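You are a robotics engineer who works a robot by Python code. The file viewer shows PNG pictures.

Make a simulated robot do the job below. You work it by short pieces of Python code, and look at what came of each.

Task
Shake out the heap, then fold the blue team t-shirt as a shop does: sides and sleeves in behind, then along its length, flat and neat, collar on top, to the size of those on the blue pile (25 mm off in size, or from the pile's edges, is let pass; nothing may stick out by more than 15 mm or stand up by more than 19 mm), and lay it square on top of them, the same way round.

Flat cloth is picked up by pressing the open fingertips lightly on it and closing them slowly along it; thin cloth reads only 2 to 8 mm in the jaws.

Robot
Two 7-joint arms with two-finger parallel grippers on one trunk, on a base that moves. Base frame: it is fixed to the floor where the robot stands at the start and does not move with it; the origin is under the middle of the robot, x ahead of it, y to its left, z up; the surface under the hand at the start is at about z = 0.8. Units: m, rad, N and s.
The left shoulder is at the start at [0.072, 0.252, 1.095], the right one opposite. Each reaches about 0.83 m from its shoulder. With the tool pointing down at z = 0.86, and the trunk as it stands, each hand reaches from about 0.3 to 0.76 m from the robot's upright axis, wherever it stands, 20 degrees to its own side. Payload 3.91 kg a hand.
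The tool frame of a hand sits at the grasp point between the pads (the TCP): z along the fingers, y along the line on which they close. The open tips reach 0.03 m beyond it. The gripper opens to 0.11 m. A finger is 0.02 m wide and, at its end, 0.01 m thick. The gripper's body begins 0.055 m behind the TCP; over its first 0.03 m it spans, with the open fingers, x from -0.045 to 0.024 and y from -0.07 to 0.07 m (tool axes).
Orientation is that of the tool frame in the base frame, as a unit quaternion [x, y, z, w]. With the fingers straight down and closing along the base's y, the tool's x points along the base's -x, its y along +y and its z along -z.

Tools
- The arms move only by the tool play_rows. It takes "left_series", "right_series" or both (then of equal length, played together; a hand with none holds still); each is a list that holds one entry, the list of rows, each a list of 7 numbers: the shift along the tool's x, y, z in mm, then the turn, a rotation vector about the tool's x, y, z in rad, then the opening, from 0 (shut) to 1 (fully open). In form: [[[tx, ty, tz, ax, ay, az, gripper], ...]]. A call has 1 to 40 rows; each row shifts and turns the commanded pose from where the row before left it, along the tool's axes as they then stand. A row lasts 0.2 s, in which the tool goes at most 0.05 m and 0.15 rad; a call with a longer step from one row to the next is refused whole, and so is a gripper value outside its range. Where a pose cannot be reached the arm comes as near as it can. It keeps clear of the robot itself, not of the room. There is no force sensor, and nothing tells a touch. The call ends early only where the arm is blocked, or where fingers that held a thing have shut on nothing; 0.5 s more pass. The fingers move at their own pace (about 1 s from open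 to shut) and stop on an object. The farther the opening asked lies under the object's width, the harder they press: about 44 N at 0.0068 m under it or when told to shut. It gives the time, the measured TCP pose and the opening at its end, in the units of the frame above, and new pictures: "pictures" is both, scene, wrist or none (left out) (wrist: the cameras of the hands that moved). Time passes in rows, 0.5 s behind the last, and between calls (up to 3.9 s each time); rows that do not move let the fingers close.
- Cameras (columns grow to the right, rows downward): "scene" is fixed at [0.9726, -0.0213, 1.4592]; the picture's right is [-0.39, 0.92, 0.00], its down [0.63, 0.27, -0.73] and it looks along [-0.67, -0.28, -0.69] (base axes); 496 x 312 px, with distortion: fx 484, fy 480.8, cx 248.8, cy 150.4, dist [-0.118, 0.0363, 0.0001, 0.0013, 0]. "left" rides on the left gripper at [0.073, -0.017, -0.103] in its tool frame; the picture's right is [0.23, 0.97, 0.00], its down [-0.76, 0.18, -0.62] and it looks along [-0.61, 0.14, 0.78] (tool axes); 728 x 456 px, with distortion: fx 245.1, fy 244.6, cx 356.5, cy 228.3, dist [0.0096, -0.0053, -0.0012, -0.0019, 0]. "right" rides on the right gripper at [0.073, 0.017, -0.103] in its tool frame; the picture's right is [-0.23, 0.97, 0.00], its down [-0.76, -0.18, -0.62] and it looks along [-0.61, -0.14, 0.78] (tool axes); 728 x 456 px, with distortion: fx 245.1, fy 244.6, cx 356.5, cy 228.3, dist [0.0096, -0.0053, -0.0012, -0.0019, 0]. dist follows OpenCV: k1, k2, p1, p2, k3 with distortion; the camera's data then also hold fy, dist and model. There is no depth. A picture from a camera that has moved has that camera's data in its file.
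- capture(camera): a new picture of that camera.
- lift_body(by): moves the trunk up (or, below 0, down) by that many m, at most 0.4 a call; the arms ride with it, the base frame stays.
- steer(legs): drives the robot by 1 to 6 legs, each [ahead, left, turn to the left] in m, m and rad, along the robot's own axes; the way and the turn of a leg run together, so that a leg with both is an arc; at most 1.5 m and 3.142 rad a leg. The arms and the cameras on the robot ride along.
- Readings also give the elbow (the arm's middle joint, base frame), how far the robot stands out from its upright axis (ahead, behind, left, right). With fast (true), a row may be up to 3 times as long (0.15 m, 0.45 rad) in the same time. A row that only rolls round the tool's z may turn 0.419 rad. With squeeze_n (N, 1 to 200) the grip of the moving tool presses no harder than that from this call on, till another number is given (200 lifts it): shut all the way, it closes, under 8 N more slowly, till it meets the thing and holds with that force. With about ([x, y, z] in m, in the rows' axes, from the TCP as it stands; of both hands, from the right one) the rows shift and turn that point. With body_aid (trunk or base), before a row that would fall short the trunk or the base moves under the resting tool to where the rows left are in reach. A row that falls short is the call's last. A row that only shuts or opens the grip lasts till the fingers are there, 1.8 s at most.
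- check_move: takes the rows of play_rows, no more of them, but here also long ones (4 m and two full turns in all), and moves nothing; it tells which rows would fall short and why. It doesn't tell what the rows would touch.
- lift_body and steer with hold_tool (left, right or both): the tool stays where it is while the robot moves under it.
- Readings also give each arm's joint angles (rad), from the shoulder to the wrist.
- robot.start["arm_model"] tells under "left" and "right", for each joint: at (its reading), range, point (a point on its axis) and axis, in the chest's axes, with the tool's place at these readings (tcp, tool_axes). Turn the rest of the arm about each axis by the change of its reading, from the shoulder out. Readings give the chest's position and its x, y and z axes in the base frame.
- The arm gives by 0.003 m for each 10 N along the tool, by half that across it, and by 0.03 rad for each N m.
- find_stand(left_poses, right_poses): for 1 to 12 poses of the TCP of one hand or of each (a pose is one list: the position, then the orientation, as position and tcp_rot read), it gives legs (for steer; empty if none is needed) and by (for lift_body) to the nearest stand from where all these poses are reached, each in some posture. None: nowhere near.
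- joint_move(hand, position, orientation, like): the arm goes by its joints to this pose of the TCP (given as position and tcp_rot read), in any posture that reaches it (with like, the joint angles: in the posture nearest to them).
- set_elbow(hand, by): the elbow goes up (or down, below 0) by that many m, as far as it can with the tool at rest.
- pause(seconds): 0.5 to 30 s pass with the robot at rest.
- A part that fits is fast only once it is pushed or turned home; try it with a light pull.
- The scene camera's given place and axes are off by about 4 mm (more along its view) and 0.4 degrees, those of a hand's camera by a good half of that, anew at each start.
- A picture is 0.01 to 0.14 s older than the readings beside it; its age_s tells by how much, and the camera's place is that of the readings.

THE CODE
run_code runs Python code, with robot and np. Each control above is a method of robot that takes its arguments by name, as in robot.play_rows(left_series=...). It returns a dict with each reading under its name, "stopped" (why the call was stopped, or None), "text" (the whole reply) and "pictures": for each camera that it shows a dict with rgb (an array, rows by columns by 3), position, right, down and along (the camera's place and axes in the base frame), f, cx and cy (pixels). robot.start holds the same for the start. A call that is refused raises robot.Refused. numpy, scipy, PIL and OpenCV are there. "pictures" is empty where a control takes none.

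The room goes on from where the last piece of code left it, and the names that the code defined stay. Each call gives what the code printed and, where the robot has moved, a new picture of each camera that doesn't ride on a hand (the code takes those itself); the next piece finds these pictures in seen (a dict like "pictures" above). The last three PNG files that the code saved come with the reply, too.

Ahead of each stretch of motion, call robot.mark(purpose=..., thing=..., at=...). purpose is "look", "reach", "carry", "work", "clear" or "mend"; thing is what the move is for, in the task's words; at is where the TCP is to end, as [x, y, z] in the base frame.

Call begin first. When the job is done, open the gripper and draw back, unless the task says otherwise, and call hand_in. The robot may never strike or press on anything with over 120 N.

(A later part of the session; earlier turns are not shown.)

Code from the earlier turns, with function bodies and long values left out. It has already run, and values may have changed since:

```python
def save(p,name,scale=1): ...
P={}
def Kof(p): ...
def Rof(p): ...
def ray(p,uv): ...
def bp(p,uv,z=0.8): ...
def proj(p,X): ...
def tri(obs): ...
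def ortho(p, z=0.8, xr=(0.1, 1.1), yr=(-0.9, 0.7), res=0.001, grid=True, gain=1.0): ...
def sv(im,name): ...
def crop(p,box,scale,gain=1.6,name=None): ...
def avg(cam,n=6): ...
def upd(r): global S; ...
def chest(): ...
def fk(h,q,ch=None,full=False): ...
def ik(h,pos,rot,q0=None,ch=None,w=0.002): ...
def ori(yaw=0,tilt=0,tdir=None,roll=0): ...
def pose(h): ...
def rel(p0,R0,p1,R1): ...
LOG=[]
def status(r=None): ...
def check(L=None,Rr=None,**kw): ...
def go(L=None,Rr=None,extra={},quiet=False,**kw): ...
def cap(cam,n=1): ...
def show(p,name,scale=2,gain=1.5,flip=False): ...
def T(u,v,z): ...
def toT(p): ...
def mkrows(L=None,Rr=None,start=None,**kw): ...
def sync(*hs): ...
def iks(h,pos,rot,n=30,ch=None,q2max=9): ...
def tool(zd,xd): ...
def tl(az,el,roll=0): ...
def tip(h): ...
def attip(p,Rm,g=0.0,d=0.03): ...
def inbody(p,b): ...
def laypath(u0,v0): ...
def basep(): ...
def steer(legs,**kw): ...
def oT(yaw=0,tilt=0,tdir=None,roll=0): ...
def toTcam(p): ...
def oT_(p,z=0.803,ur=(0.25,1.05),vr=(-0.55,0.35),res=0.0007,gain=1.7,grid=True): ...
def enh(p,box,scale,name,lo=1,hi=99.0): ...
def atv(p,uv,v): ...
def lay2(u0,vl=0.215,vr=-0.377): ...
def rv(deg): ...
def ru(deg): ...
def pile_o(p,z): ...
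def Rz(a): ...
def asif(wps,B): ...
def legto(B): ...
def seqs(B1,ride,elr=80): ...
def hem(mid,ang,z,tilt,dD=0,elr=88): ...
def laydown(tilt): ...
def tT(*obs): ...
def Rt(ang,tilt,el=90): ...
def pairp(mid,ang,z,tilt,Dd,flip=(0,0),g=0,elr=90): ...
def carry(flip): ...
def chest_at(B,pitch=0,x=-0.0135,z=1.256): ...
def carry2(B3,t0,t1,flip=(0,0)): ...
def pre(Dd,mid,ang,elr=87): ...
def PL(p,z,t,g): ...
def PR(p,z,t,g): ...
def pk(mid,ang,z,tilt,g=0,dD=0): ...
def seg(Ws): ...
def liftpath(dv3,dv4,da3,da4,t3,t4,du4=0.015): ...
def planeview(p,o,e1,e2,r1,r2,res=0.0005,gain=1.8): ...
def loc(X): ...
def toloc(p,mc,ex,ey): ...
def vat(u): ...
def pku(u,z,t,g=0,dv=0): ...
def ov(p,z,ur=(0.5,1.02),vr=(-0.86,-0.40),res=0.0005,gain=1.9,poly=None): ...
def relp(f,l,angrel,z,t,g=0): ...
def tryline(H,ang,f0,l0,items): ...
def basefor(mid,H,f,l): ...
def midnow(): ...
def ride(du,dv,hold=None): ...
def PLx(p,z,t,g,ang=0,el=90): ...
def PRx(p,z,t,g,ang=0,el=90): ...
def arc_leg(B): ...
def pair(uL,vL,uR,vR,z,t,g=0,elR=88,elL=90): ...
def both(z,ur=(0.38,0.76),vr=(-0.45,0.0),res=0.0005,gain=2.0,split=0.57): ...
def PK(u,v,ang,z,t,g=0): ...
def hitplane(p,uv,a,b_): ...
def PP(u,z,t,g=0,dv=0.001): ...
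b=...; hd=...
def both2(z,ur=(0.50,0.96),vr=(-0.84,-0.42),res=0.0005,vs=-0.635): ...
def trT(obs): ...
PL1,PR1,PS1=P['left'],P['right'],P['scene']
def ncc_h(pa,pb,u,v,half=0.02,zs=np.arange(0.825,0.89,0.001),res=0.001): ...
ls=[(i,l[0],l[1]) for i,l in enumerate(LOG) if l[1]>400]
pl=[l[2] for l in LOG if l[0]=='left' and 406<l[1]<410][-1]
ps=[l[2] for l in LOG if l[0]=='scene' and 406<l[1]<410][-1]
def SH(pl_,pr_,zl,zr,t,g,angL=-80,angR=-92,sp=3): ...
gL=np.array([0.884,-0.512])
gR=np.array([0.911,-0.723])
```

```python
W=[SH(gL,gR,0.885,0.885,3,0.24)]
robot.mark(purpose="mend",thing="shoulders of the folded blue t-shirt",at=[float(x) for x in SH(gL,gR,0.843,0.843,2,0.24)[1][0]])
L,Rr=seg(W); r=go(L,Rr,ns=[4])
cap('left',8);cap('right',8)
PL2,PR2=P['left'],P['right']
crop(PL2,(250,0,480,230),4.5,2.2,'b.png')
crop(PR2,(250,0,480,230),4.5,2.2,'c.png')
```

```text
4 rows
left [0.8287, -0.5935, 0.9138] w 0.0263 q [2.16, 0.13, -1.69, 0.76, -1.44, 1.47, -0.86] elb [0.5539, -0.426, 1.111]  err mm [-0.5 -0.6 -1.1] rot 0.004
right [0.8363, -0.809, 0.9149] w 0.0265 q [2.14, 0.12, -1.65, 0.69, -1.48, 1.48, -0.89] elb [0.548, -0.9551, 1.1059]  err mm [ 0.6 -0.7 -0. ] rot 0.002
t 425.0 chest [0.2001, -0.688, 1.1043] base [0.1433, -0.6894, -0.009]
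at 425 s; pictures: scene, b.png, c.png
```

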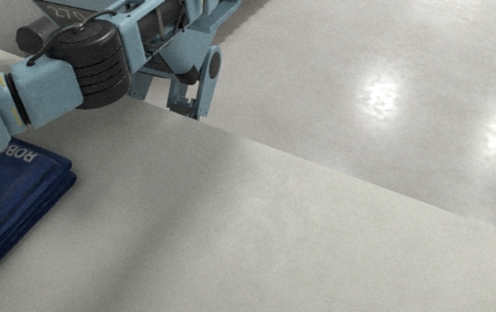

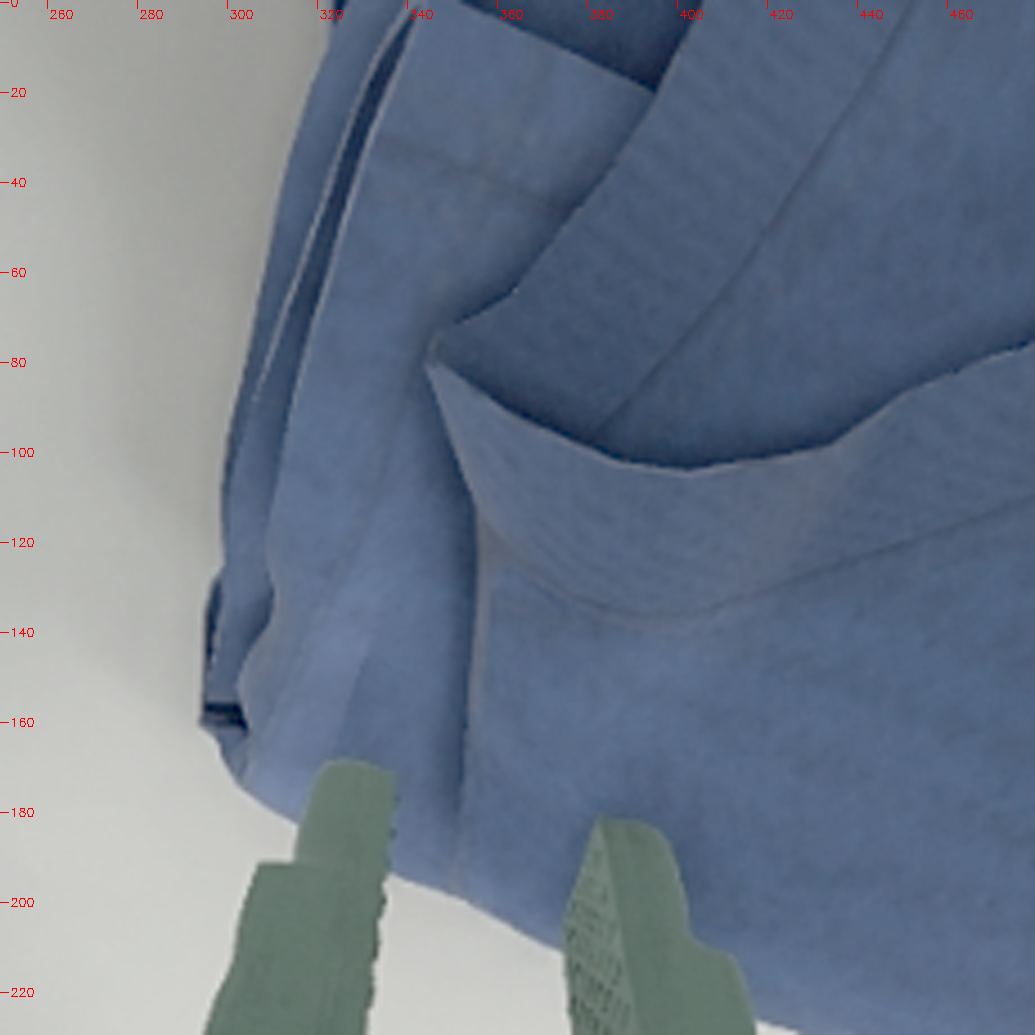

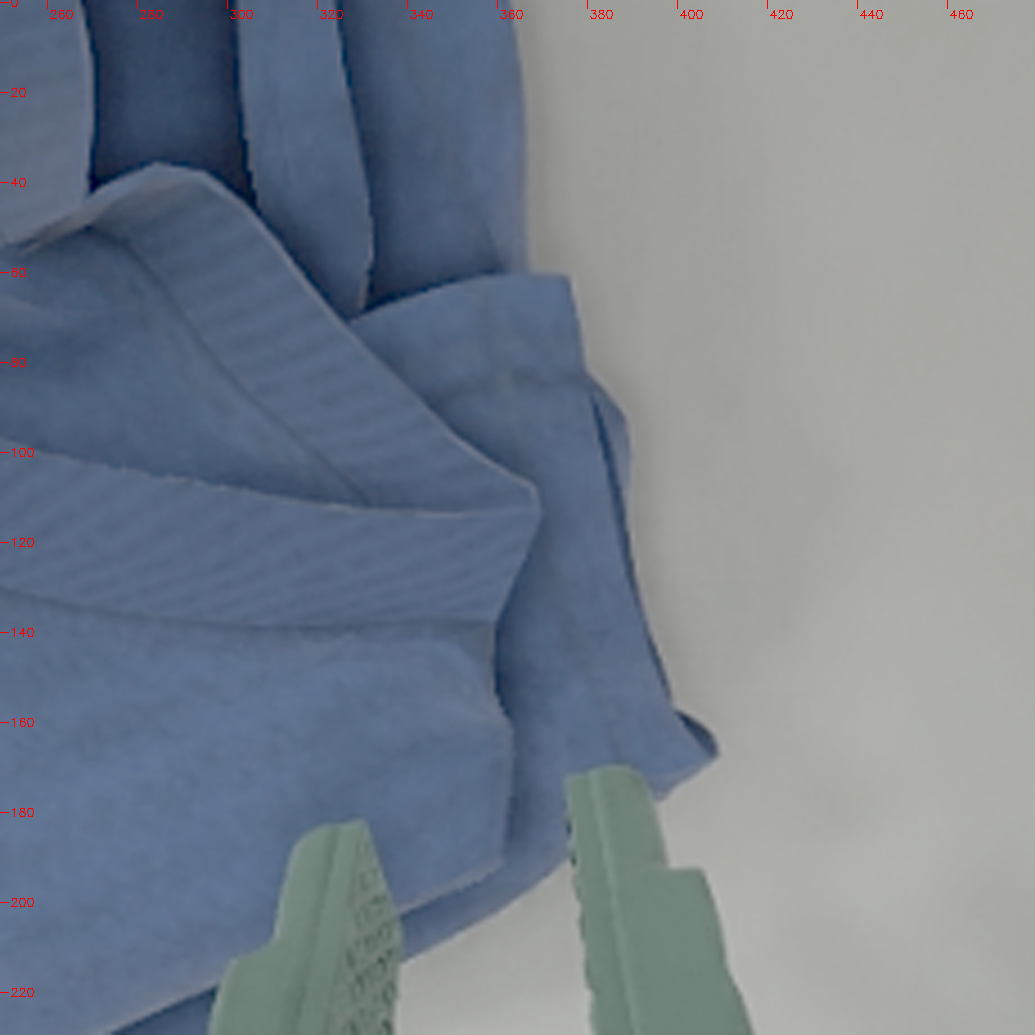

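```python
for nm,a,b_ in [('Lneck',(311,51.5),(344,80)),('Lsh corner',(329,138),(352,198)),('L rib base',(323,78),(356,113)),('Lhem corner',(293,115),(294,159.5)),('L flap/collar',(337,9.5),(395,20)),('L rib seam',(339,61),(382,95))]:
    print(nm,trT([(PL1,a),(PL2,b_)]))
for nm,a,b_ in [('Rneck',(413,60),(369,111)),('Rsh corner',(394,126.5),(360,192)),('R rib base',(403,80.5),(360,137)),('Rhem corner',(427,110),(409,167)),('R flap corner',(417,29.5),(376,61)),('buckle top',(369,4),(284,36)),('R rib seam',(384,59),(332,111))]:
    print(nm,trT([(PR1,a),(PR2,b_)]))
print(toT(tip('left')),toT(tip('right')))
```

```text
Lneck (array([ 0.9119, -0.561 ,  0.8649]), [[0.0, -0.2], [-0.1, 0.2]])
Lsh corner (array([ 0.8793, -0.4919,  0.858 ]), [[0.3, -0.4], [-0.5, 0.5]])
L rib base (array([ 0.8992, -0.5451,  0.8557]), [[0.5, -2.1], [-1.2, 2.9]])
Lhem corner (array([ 0.9299, -0.4927,  0.8347]), [[0.2, -0.3], [-0.3, 0.3]])
L flap/collar (array([ 0.8981, -0.5948,  0.859 ]), [[0.0, 0.2], [0.1, -0.4]])
L rib seam (array([ 0.8886, -0.5615,  0.8527]), [[0.1, -0.6], [-0.3, 0.7]])
Rneck (array([ 0.9287, -0.6843,  0.8695]), [[0.3, 1.0], [-0.7, -1.5]])
Rsh corner (array([ 0.9101, -0.7403,  0.8554]), [[-0.2, -0.3], [0.3, 0.3]])
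R rib base (array([ 0.9201, -0.6987,  0.8641]), [[0.2, 0.4], [-0.3, -0.5]])
Rhem corner (array([ 0.9494, -0.733 ,  0.8503]), [[-0.1, -0.1], [0.2, 0.1]])
R flap corner (array([ 0.9396, -0.6635,  0.8513]), [[0.1, 0.7], [-0.2, -1.0]])
buckle top (array([ 0.8956, -0.6407,  0.8625]), [[0.1, 1.0], [-0.4, -1.5]])
R rib seam (array([ 0.9068, -0.6806,  0.8527]), [[0.5, 1.7], [-1.1, -2.3]])
[ 0.88351466 -0.51250909  0.88387366] [ 0.91163996 -0.72353522  0.88498679]
at 425 s; pictures: none, as the robot has not moved
```

```python
gL=np.array([0.8825,-0.513]); gR=np.array([0.9095,-0.7225])
W=[SH(gL,gR,0.8475,0.847,3,0.24)]
L,Rr=seg(W); r=go(L,Rr,ns=[3])
cap('left',6);cap('right',6)
crop(P['left'],(250,30,480,260),4.5,2.2,'b.png')
crop(P['right'],(250,30,480,260),4.5,2.2,'c.png')
```

```text
3 rows
left [0.8269, -0.5948, 0.8817] w 0.0262 q [2.1, 0.13, -1.7, 0.76, -1.47, 1.41, -0.85] elb [0.5541, -0.4269, 1.0931]  err mm [-0.7 -1.   4.3] rot 0.003
right [0.8339, -0.8083, 0.8794] w 0.0265 q [2.08, 0.12, -1.66, 0.7, -1.5, 1.43, -0.88] elb [0.548, -0.955, 1.0872]  err mm [-0.4 -0.6  2.5] rot 0.004
t 426.0 chest [0.1989, -0.6879, 1.1047] base [0.1432, -0.6894, -0.009]
at 426 s; pictures: scene, b.png, c.png
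```

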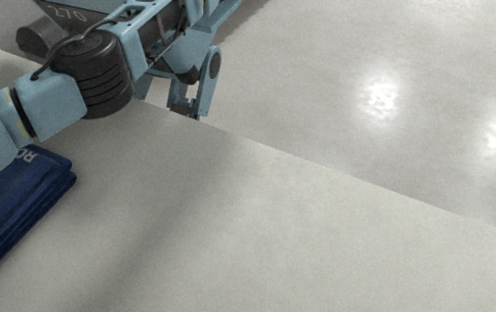

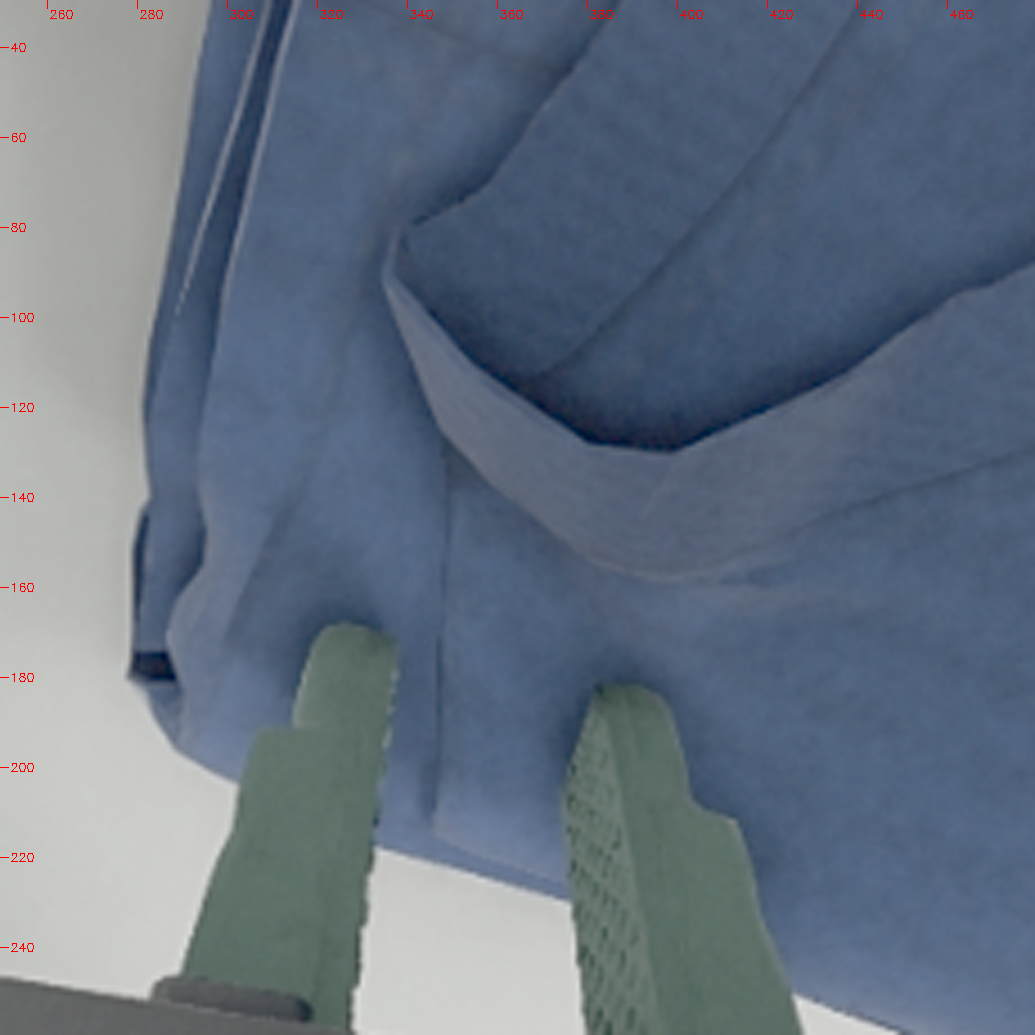

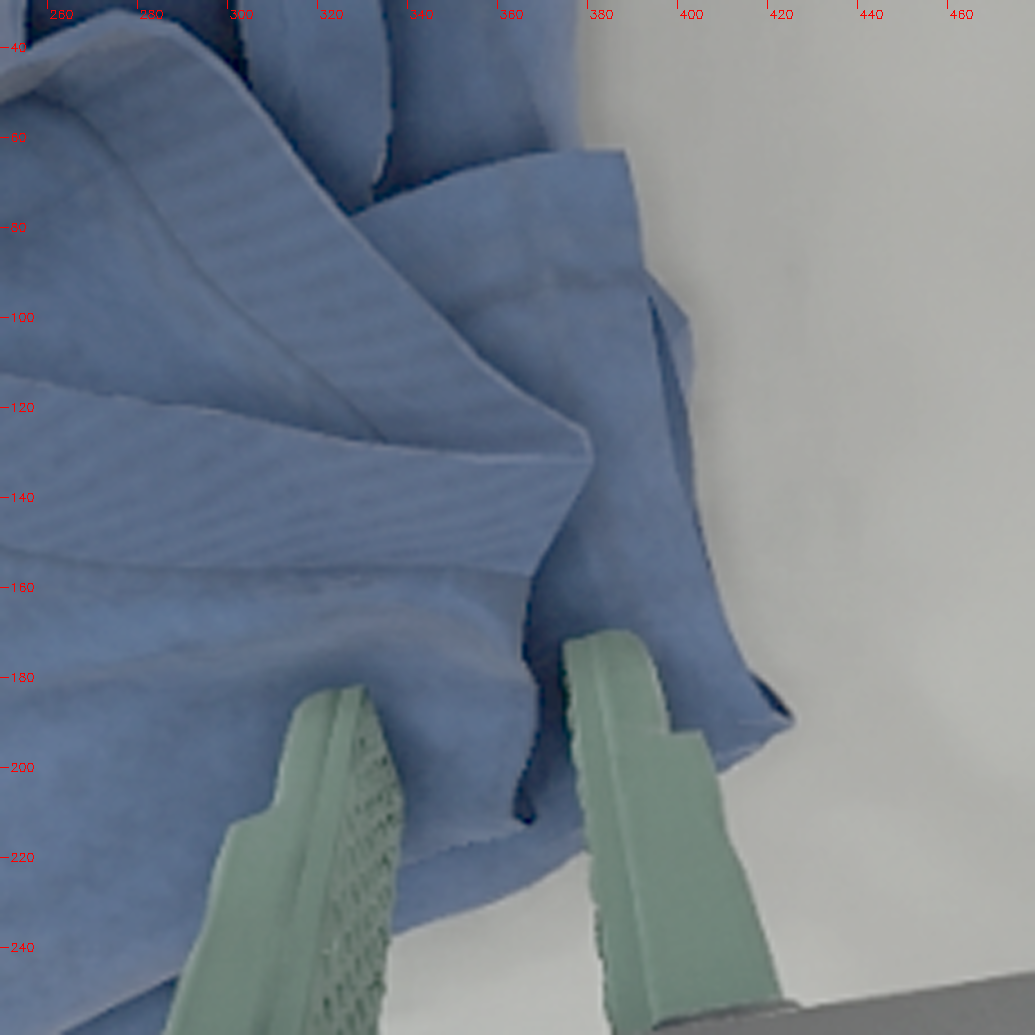

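```python
nL=np.array([np.cos(np.radians(10)),np.sin(np.radians(10))]); nR=np.array([np.cos(np.radians(-2)),np.sin(np.radians(-2))])
W=[SH(gL,gR,0.8505,0.8487,0,0.24),SH(gL-0.011*nL,gR-0.011*nR,0.8505,0.8487,0,0),((None,None,0),(None,None,0))]
L,Rr=seg(W); rr=check(L,Rr,ns=[1,5,1])
if 'short' not in rr['text']:
    r=go(L,Rr,ns=[1,5,1])
    cap('left',6);cap('right',6)
    crop(P['left'],(250,30,480,260),4.5,2.2,'b.png')
    crop(P['right'],(250,30,480,260),4.5,2.2,'c.png')
```

```text
7 rows: every row is in reach
7 rows
left [0.8184, -0.5953, 0.8816] w 0.0 q [2.1, 0.13, -1.69, 0.77, -1.44, 1.45, -0.85] elb [0.554, -0.425, 1.0929]  err mm [ 0.2 -0.8  1.1] rot 0.005
right [0.8249, -0.8067, 0.8801] w 0.002 q [2.08, 0.13, -1.65, 0.7, -1.48, 1.47, -0.88] elb [0.548, -0.9559, 1.0881]  err mm [-0.  -0.2  1.4] rot 0.006
t 427.8 chest [0.1999, -0.688, 1.1045] base [0.1433, -0.6894, -0.009]
at 428 s; pictures: scene, b.png, c.png
```

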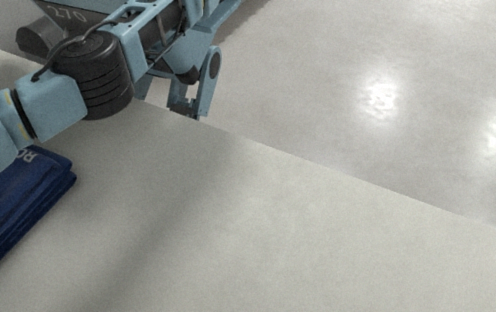

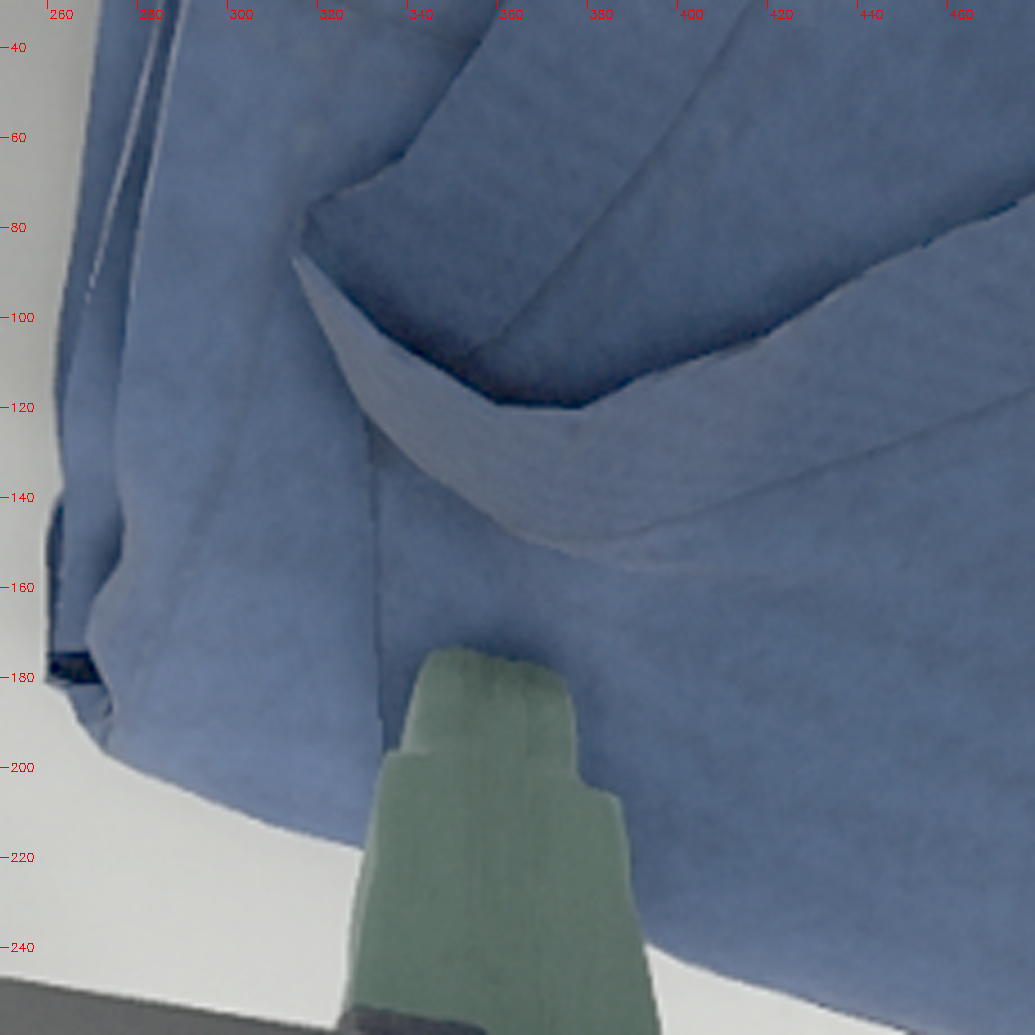

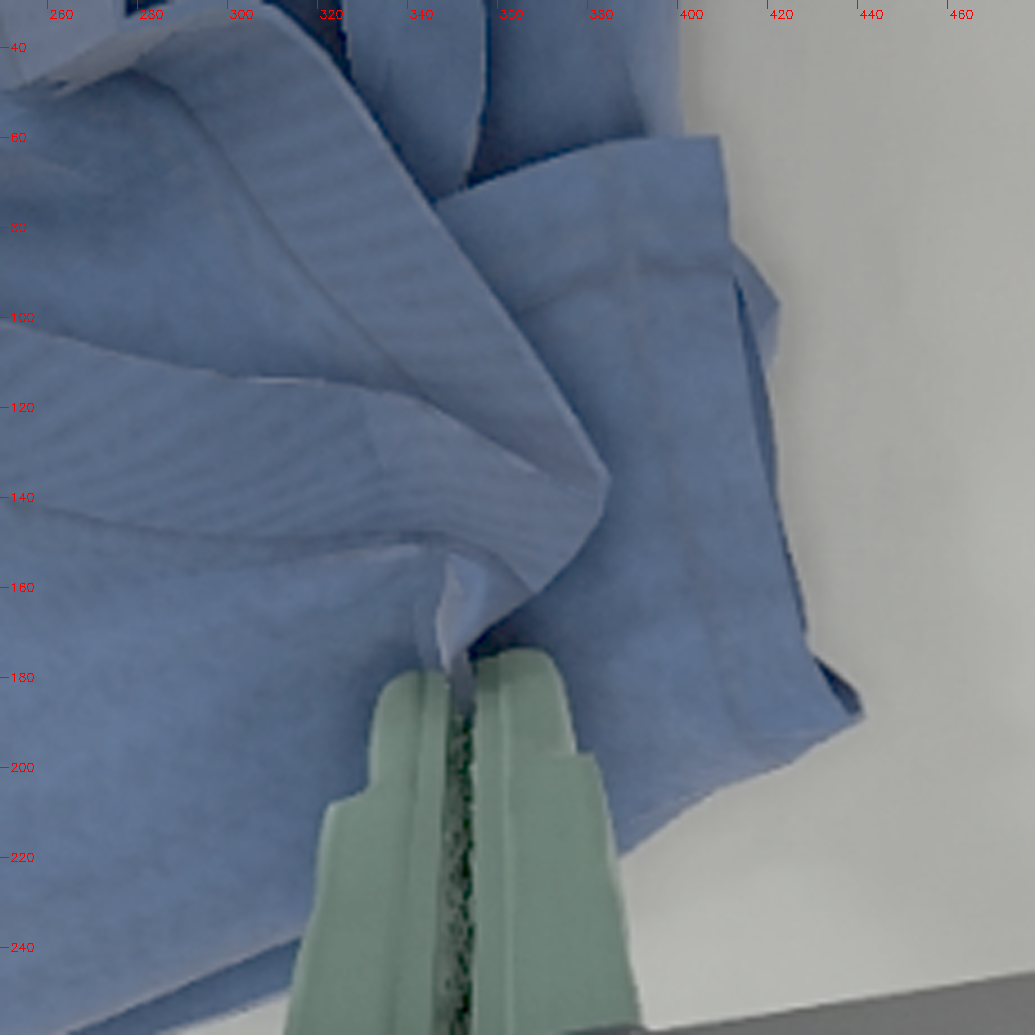

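```python
def SL(p,z,t,g,ang=-80,el=87): return PLx(p,z,t,g,ang,el)
def SR(p,z,t,g,ang=-92,el=93): return PRx(p,z,t,g,ang,el)
g2=gL-0.002*nL
Lw=[SL(gL-0.011*nL,0.857,0,0),SL(g2,0.858,-6,0.27),SL(g2,0.8492,-6,0.27),SL(g2-0.0125*nL,0.8492,-8,0),(None,None,0)]
rr=check(Lw,None,ns=[1,2,2,5,1])
if 'short' not in rr['text']:
    r=go(Lw,None,ns=[1,2,2,5,1])
    cap('left',6)
    crop(P['left'],(250,30,480,260),4.5,2.2,'b.png')
```

```text
11 rows: every row is in reach
11 rows
left [0.817, -0.5954, 0.8803] w 0.0 q [2.08, 0.01, -1.67, 0.48, -1.39, 1.58, -1.01] elb [0.553, -0.467, 1.0851]  err mm [-1.8 -0.9  1.4] rot 0.026
right [0.8249, -0.8068, 0.8803] w 0.002 q [2.08, 0.13, -1.65, 0.7, -1.48, 1.47, -0.88] elb [0.548, -0.9559, 1.0881]  err mm [-0.  -0.3  1.6] rot 0.004
t 430.1 chest [0.1998, -0.6878, 1.1045] base [0.1433, -0.6894, -0.009]
at 430 s; pictures: scene, b.png
```

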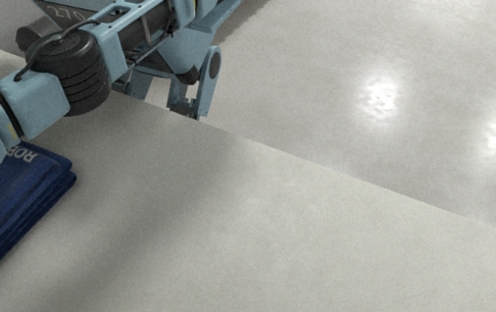

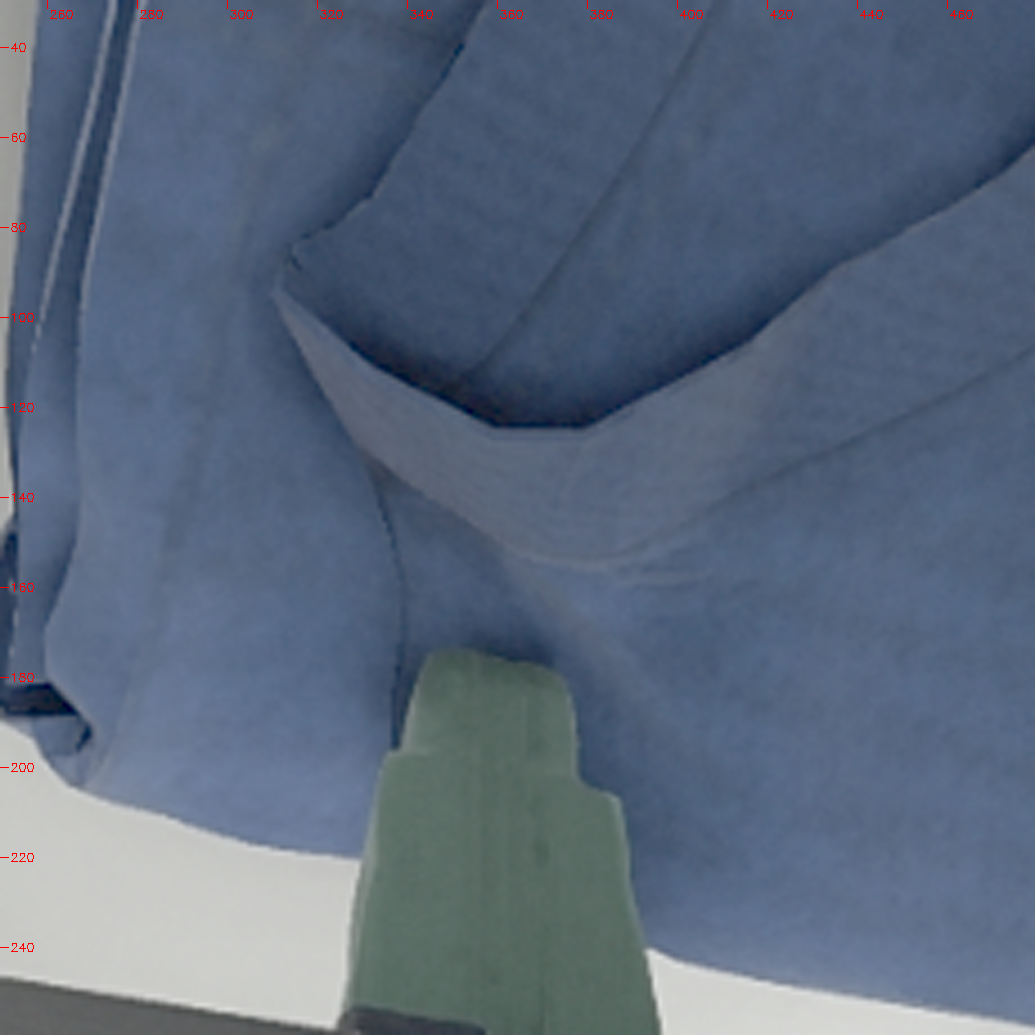

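```python
PL3=P['left']
print(trT([(PL1,(311,51.5)),(PL3,(311,94))]))
for z in (0.858,0.865,0.87): print(z,[toT(bp(PL3,[uv],z)[0]).round(4).tolist() for uv in [(311,94),(330,130),(360,124),(380,124)]])
def campos(w,h):
    p,Rm,_=w; return p+Rm@np.array([0.073,-0.017 if h=='left' else 0.017,-0.103])
cr=campos((*pose('right'),0),'right')
print('now',np.linalg.norm(campos((*pose('left'),0),'left')-cr))
gN=np.array([0.903,-0.557])
for ang,el in [(-98,76),(-100,72),(-105,78)]:
    w=SL(gN,0.856,4,0.3,ang,el); print(ang,el,np.linalg.norm(campos(w,'left')-cr), (campos(w,'left')-cr).round(3))
    Lw=[SL(gL-0.011*nL,0.875,0,0.1),SL(gN,0.885,5,0.33,ang,el),SL(gN,0.856,4,0.33,ang,el),SL(gN-[0.014,-0.002],0.856,4,0,ang,el),SL(gN+[0.0,0.004],0.89,10,0,ang,el),SL(gN+[0.02,0.008],0.865,12,0,ang,el)]
    Rw=[(None,None,None)]*4+[SR(gR+[-0.002,-0.004],0.885,10,0),SR(gR+[0.012,-0.012],0.858,12,0)]
    rr=check(Lw,Rw,ns=[1,3,2,4,2,2])
```

```text
(array([ 0.9077, -0.5613,  0.8789]), [[-0.5, 1.6], [1.3, -3.3]])
0.858 [[0.9073, -0.5569, 0.858], [0.8943, -0.5454, 0.858], [0.8816, -0.5534, 0.858], [0.8722, -0.557, 0.858]]
0.865 [[0.9075, -0.558, 0.865], [0.8952, -0.547, 0.865], [0.8832, -0.5546, 0.865], [0.8744, -0.5581, 0.865]]
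0.87 [[0.9076, -0.5587, 0.87], [0.8958, -0.5482, 0.87], [0.8843, -0.5555, 0.87], [0.8759, -0.5588, 0.87]]
now 0.08204753755390772
-98 76 0.06441641798900519 [-0.007  0.062  0.016]
15 rows: every row is in reach
-100 72 0.07462290247954219 [-0.006  0.072  0.019]
16 rows: every row is in reach
-105 78 0.06110057662496415 [-0.014  0.058  0.015]
16 rows: every row is in reach
at 430 s; pictures: scene
```

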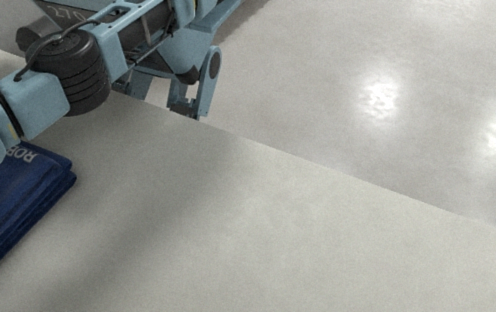

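```python
aN,eN=-98,74
gN=np.array([0.899,-0.5545])
Lw=[SL(gL-0.011*nL,0.875,0,0.1),SL(gN,0.89,5,0.33,aN,eN),SL(gN,0.859,3,0.33,aN,eN)]
robot.mark(purpose="mend",thing="left neck tip of the folded blue t-shirt",at=[float(x) for x in Lw[-1][0]])
rr=check(Lw,None,ns=[1,3,2])
if 'short' not in rr['text']:
    r=go(Lw,None,ns=[1,3,2])
    cap('left',6)
    crop(P['left'],(250,30,480,260),4.5,2.2,'b.png')
    print(toT(tip('left')))
```

```text
8 rows: every row is in reach
8 rows
left [0.8388, -0.6313, 0.8884] w 0.036 q [2.05, 0.02, -1.55, 0.5, -1.35, 1.41, -1.36] elb [0.5532, -0.462, 1.081]  err mm [-3.4 -1.6  0.6] rot 0.019
right [0.8248, -0.8069, 0.8803] w 0.002 q [2.08, 0.13, -1.65, 0.7, -1.48, 1.47, -0.88] elb [0.548, -0.9559, 1.0881]  err mm [-0.1 -0.4  1.6] rot 0.004
t 432.2 chest [0.1998, -0.688, 1.1045] base [0.1433, -0.6894, -0.009]
[ 0.89636802 -0.55637298  0.8596091 ]
at 432 s; pictures: scene, b.png
```

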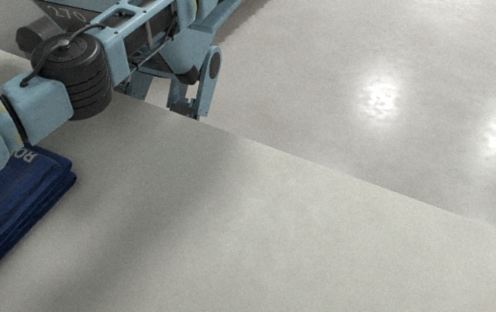

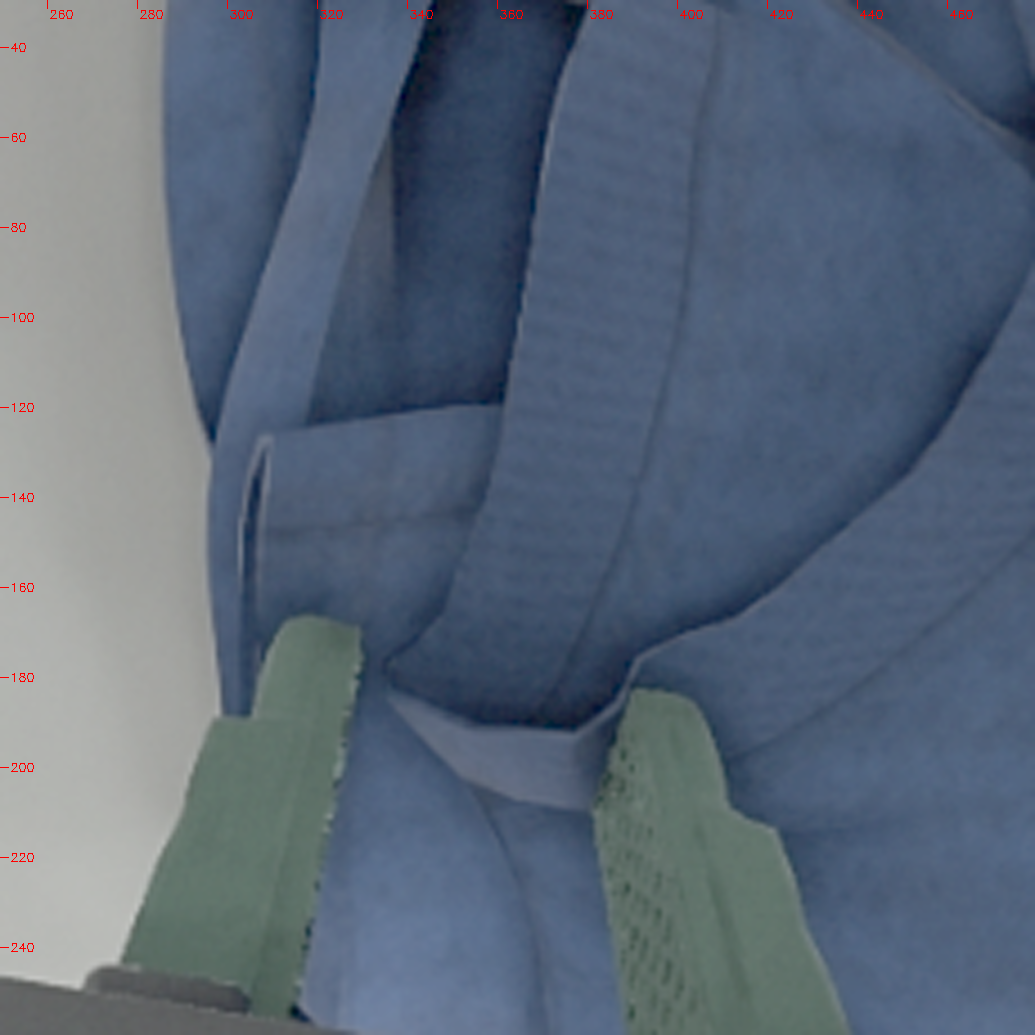

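```python
gN2=np.array([0.8865,-0.5525])
Lw=[SL(gN,0.8545,3,0.33,aN,eN),SL(gN2,0.8545,1,0,aN,eN),(None,None,0)]
r=go(Lw,None,ns=[1,5,1])
cap('left',6)
crop(P['left'],(250,30,480,260),4.5,2.2,'b.png')
print(toT(tip('left')))
```

```text
7 rows
left [0.8281, -0.6276, 0.8833] w 0.0019 q [2.05, 0.07, -1.56, 0.59, -1.35, 1.42, -1.3] elb [0.5538, -0.4461, 1.0778]  err mm [-2.8 -0.8 -0. ] rot 0.023
right [0.8248, -0.8067, 0.8802] w 0.002 q [2.08, 0.13, -1.65, 0.7, -1.48, 1.47, -0.88] elb [0.548, -0.9559, 1.0881]  err mm [-0.1 -0.2  1.5] rot 0.004
t 437.4 chest [0.1998, -0.6878, 1.1045] base [0.1433, -0.6894, -0.009]
[ 0.88446176 -0.55352979  0.85444103]
at 438 s; pictures: scene, b.png
```

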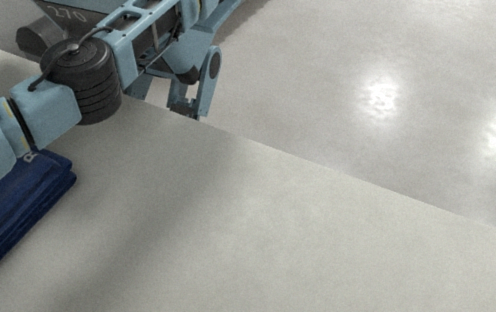

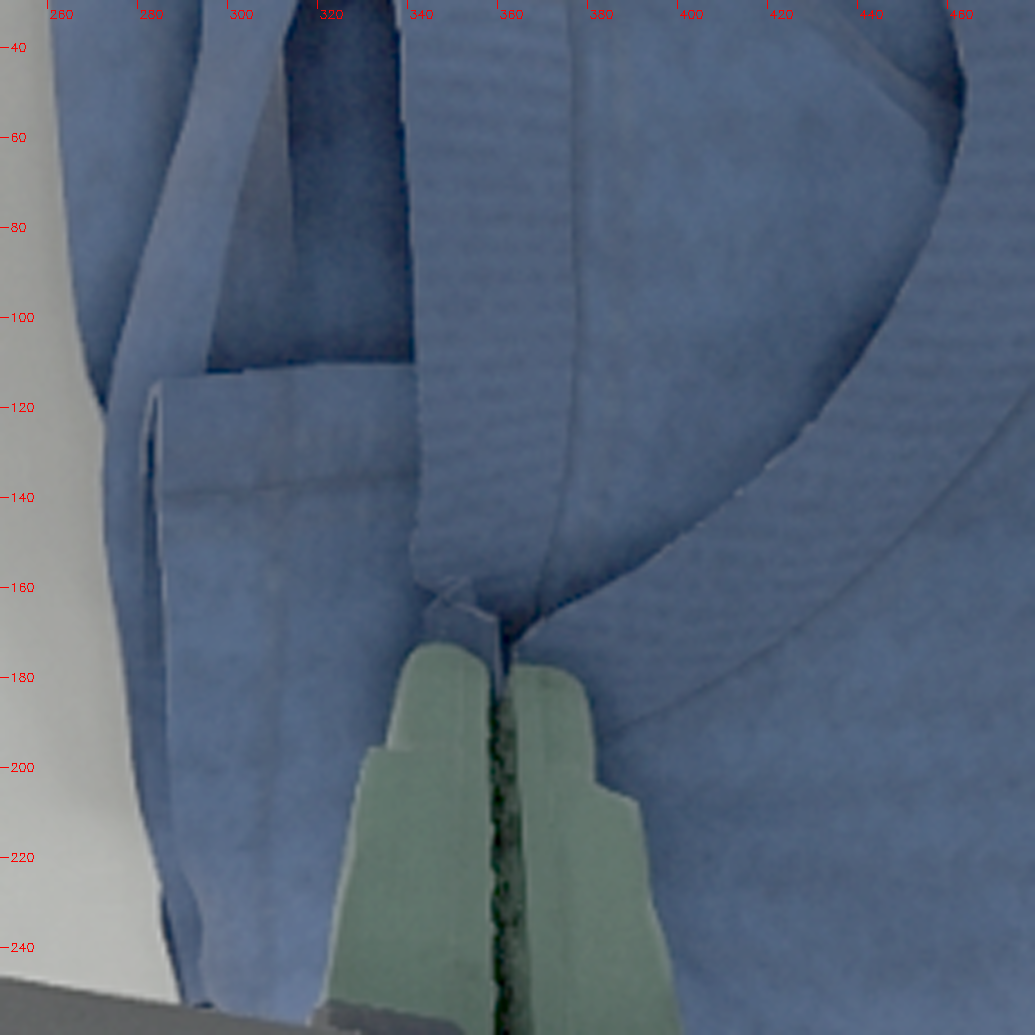

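```python
print(toT(tip('right')))
Lw=[SL((0.892,-0.550),0.895,9,0,aN,eN),SL((0.909,-0.546),0.893,14,0,aN,eN),SL((0.920,-0.5445),0.864,15,0,aN,eN)]
Rw=[SR((0.902,-0.725),0.892,8,0),SR((0.913,-0.731),0.890,13,0),SR((0.922,-0.7335),0.861,14,0)]
robot.mark(purpose="mend",thing="collar half of the folded blue t-shirt",at=[float(x) for x in Rw[-1][0]])
rr=check(Lw,Rw,ns=[2,2,2])
if 'short' not in rr['text']:
    r=go(Lw,Rw,ns=[2,2,2])
    cap('left',6);cap('right',6);cap('scene',8)
    sv(both2(0.853,ur=(0.52,0.98)),'a.png')
    show(P['left'],'b.png',1.6,2.0)
    crop(P['scene'],(0,115,110,270),7,2.2,'c.png')
```

```text
[ 0.8984889  -0.72235143  0.85024181]
6 rows: every row is in reach
6 rows
left [0.8555, -0.622, 0.8918] w 0.0019 q [2.04, 0.19, -1.55, 0.81, -1.45, 1.19, -1.25] elb [0.5519, -0.4048, 1.0768]  err mm [-2.7 -1.6 -0.1] rot 0.018
right [0.8397, -0.8194, 0.8904] w 0.002 q [2.12, 0.26, -1.69, 1.0, -1.64, 1.29, -0.7] elb [0.5431, -1.0021, 1.0982]  err mm [-0.4 -0.3  0.3] rot 0.002
t 439.2 chest [0.1998, -0.6881, 1.1045] base [0.1433, -0.6894, -0.009]
at 440 s; pictures: scene, a.png, b.png, c.png
```

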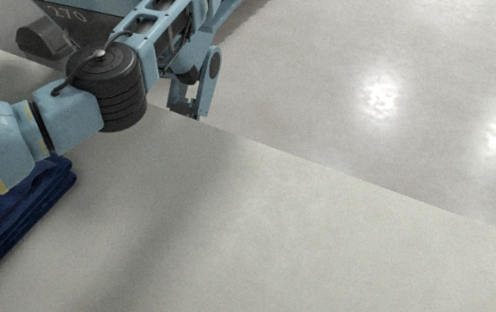

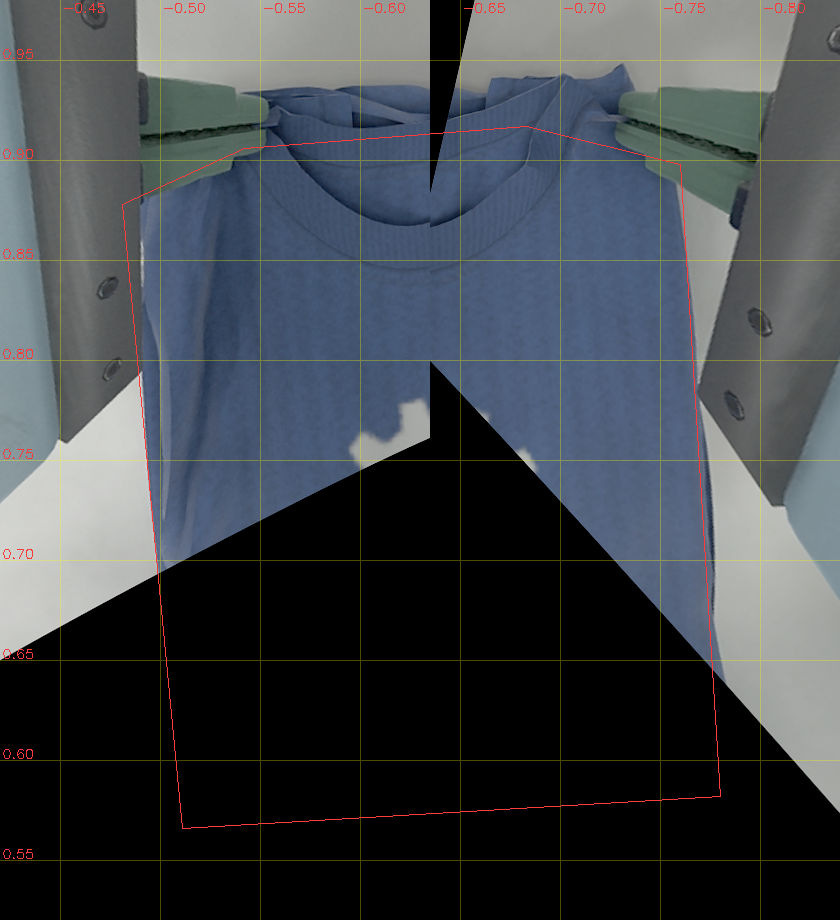

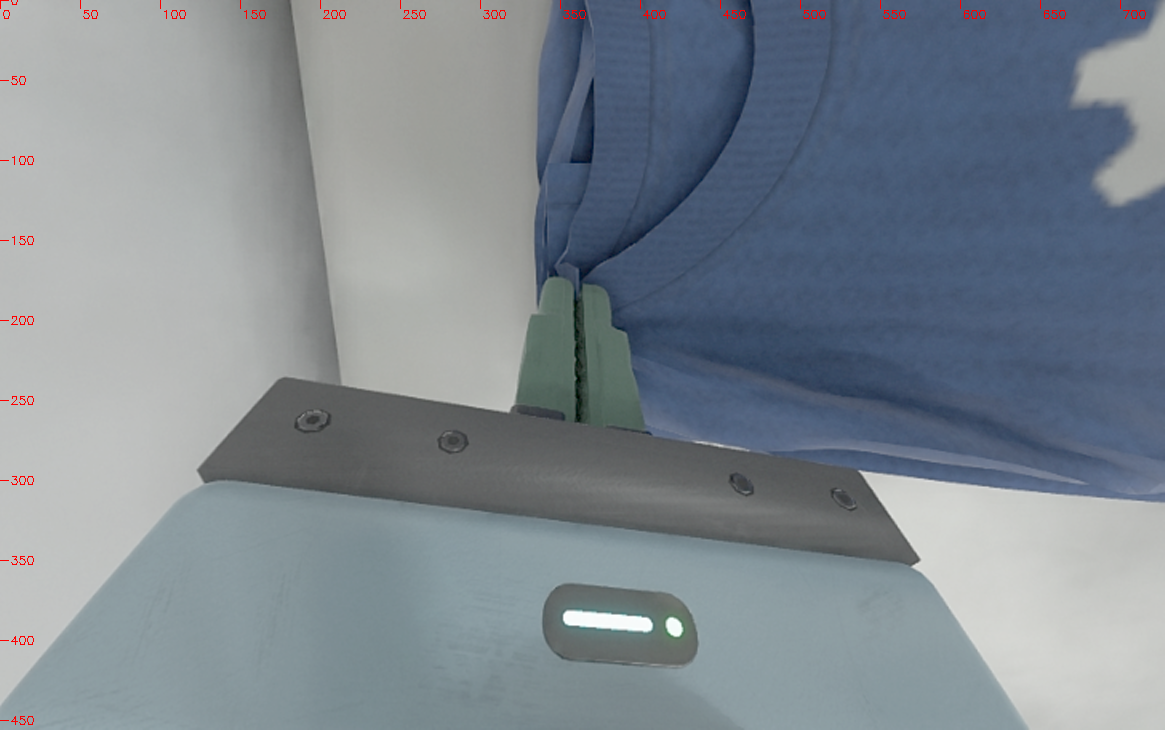

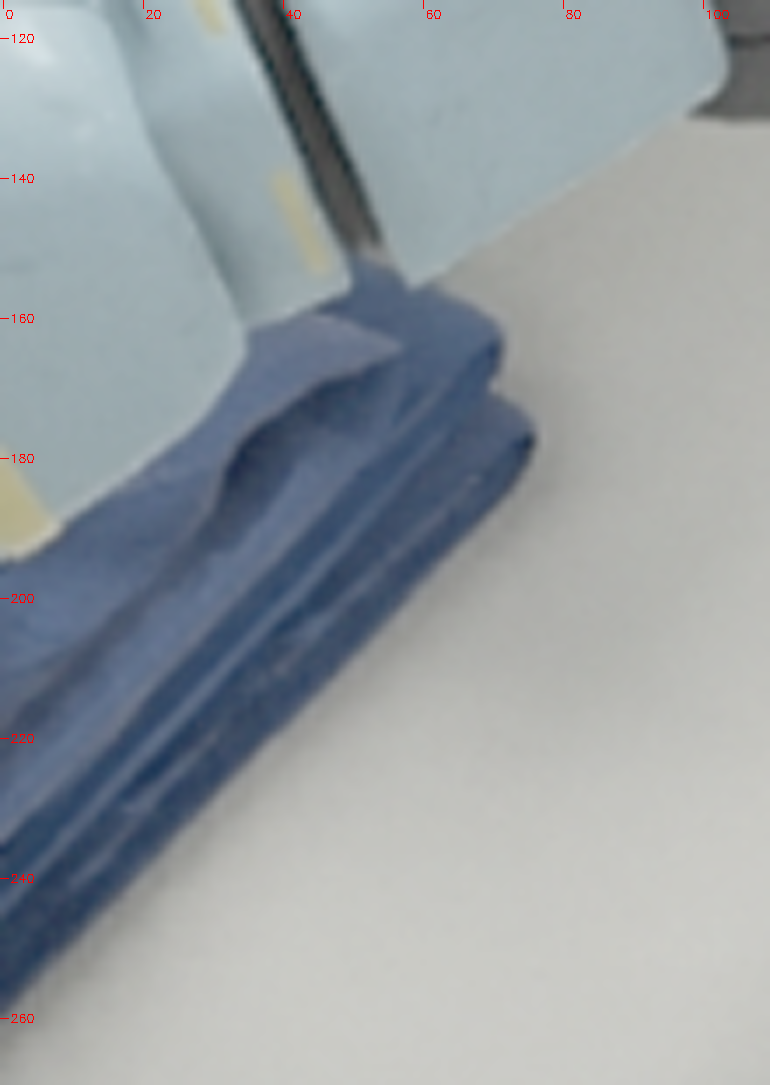

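```python
Lw=[SL((0.933,-0.5425),0.864,18,0,aN,eN),SL((0.941,-0.543),0.864,19,0.16,aN,eN),SL((0.946,-0.541),0.885,21,0.16,aN,eN),SL((0.90,-0.53),0.95,16,0.3,-92,82),PP(0.78,1.02,8,0.5)[0]]
Rw=[SR((0.929,-0.7335),0.860,15,0),SR((0.937,-0.7335),0.860,16,0.16),SR((0.948,-0.7335),0.875,19,0.16),SR((0.905,-0.735),0.95,15,0.3),PP(0.78,1.02,8,0.5)[1]]
rr=check(Lw,Rw,ns=[2,2,1,2,3])
if 'short' not in rr['text']:
    r=go(Lw[:1],Rw[:1],ns=[2])
    robot.mark(purpose="clear",thing="collar half of the folded blue t-shirt",at=[float(x) for x in Rw[-1][0]])
    r=go(Lw[1:],Rw[1:],ns=[2,1,2,3])
    cap('left',6);cap('right',6);cap('scene',8)
    PL4,PR4,PS4=P['left'],P['right'],P['scene']
    sv(both2(0.858,ur=(0.52,0.98)),'a.png')
    show(P['left'],'b.png',1.6,2.0)
    crop(P['scene'],(0,115,110,270),7,2.2,'c.png')
```

```text
11 rows: every row is in reach
2 rows
left [0.867, -0.6205, 0.8921] w 0.0019 q [2.04, 0.19, -1.55, 0.79, -1.47, 1.14, -1.28] elb [0.5521, -0.405, 1.0761]  err mm [-3.  -1.2  0.7] rot 0.021
right [0.8459, -0.8204, 0.8896] w 0.002 q [2.12, 0.26, -1.7, 0.98, -1.65, 1.27, -0.71] elb [0.5432, -0.9989, 1.0968]  err mm [-0.6 -0.7  0.7] rot 0.004
t 444.8 chest [0.1998, -0.688, 1.1045] base [0.1432, -0.6894, -0.009]
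9 rows
left [0.7091, -0.593, 1.0472] w 0.0549 q [2.43, 0.42, -1.63, 1.53, -1.41, 1.59, -0.47] elb [0.5199, -0.33, 1.1989]  err mm [-5.4 -1.3 -2.5] rot 0.021
right [0.71, -0.8089, 1.05] w 0.055 q [2.41, 0.45, -1.6, 1.51, -1.42, 1.63, -0.48] elb [0.5112, -1.06, 1.1921]  err mm [ 0.4 -1.3  0.3] rot 0.004
t 447.2 chest [0.1999, -0.6882, 1.1064] base [0.1433, -0.6894, -0.009]
at 447 s; pictures: scene, a.png, b.png, c.png
```

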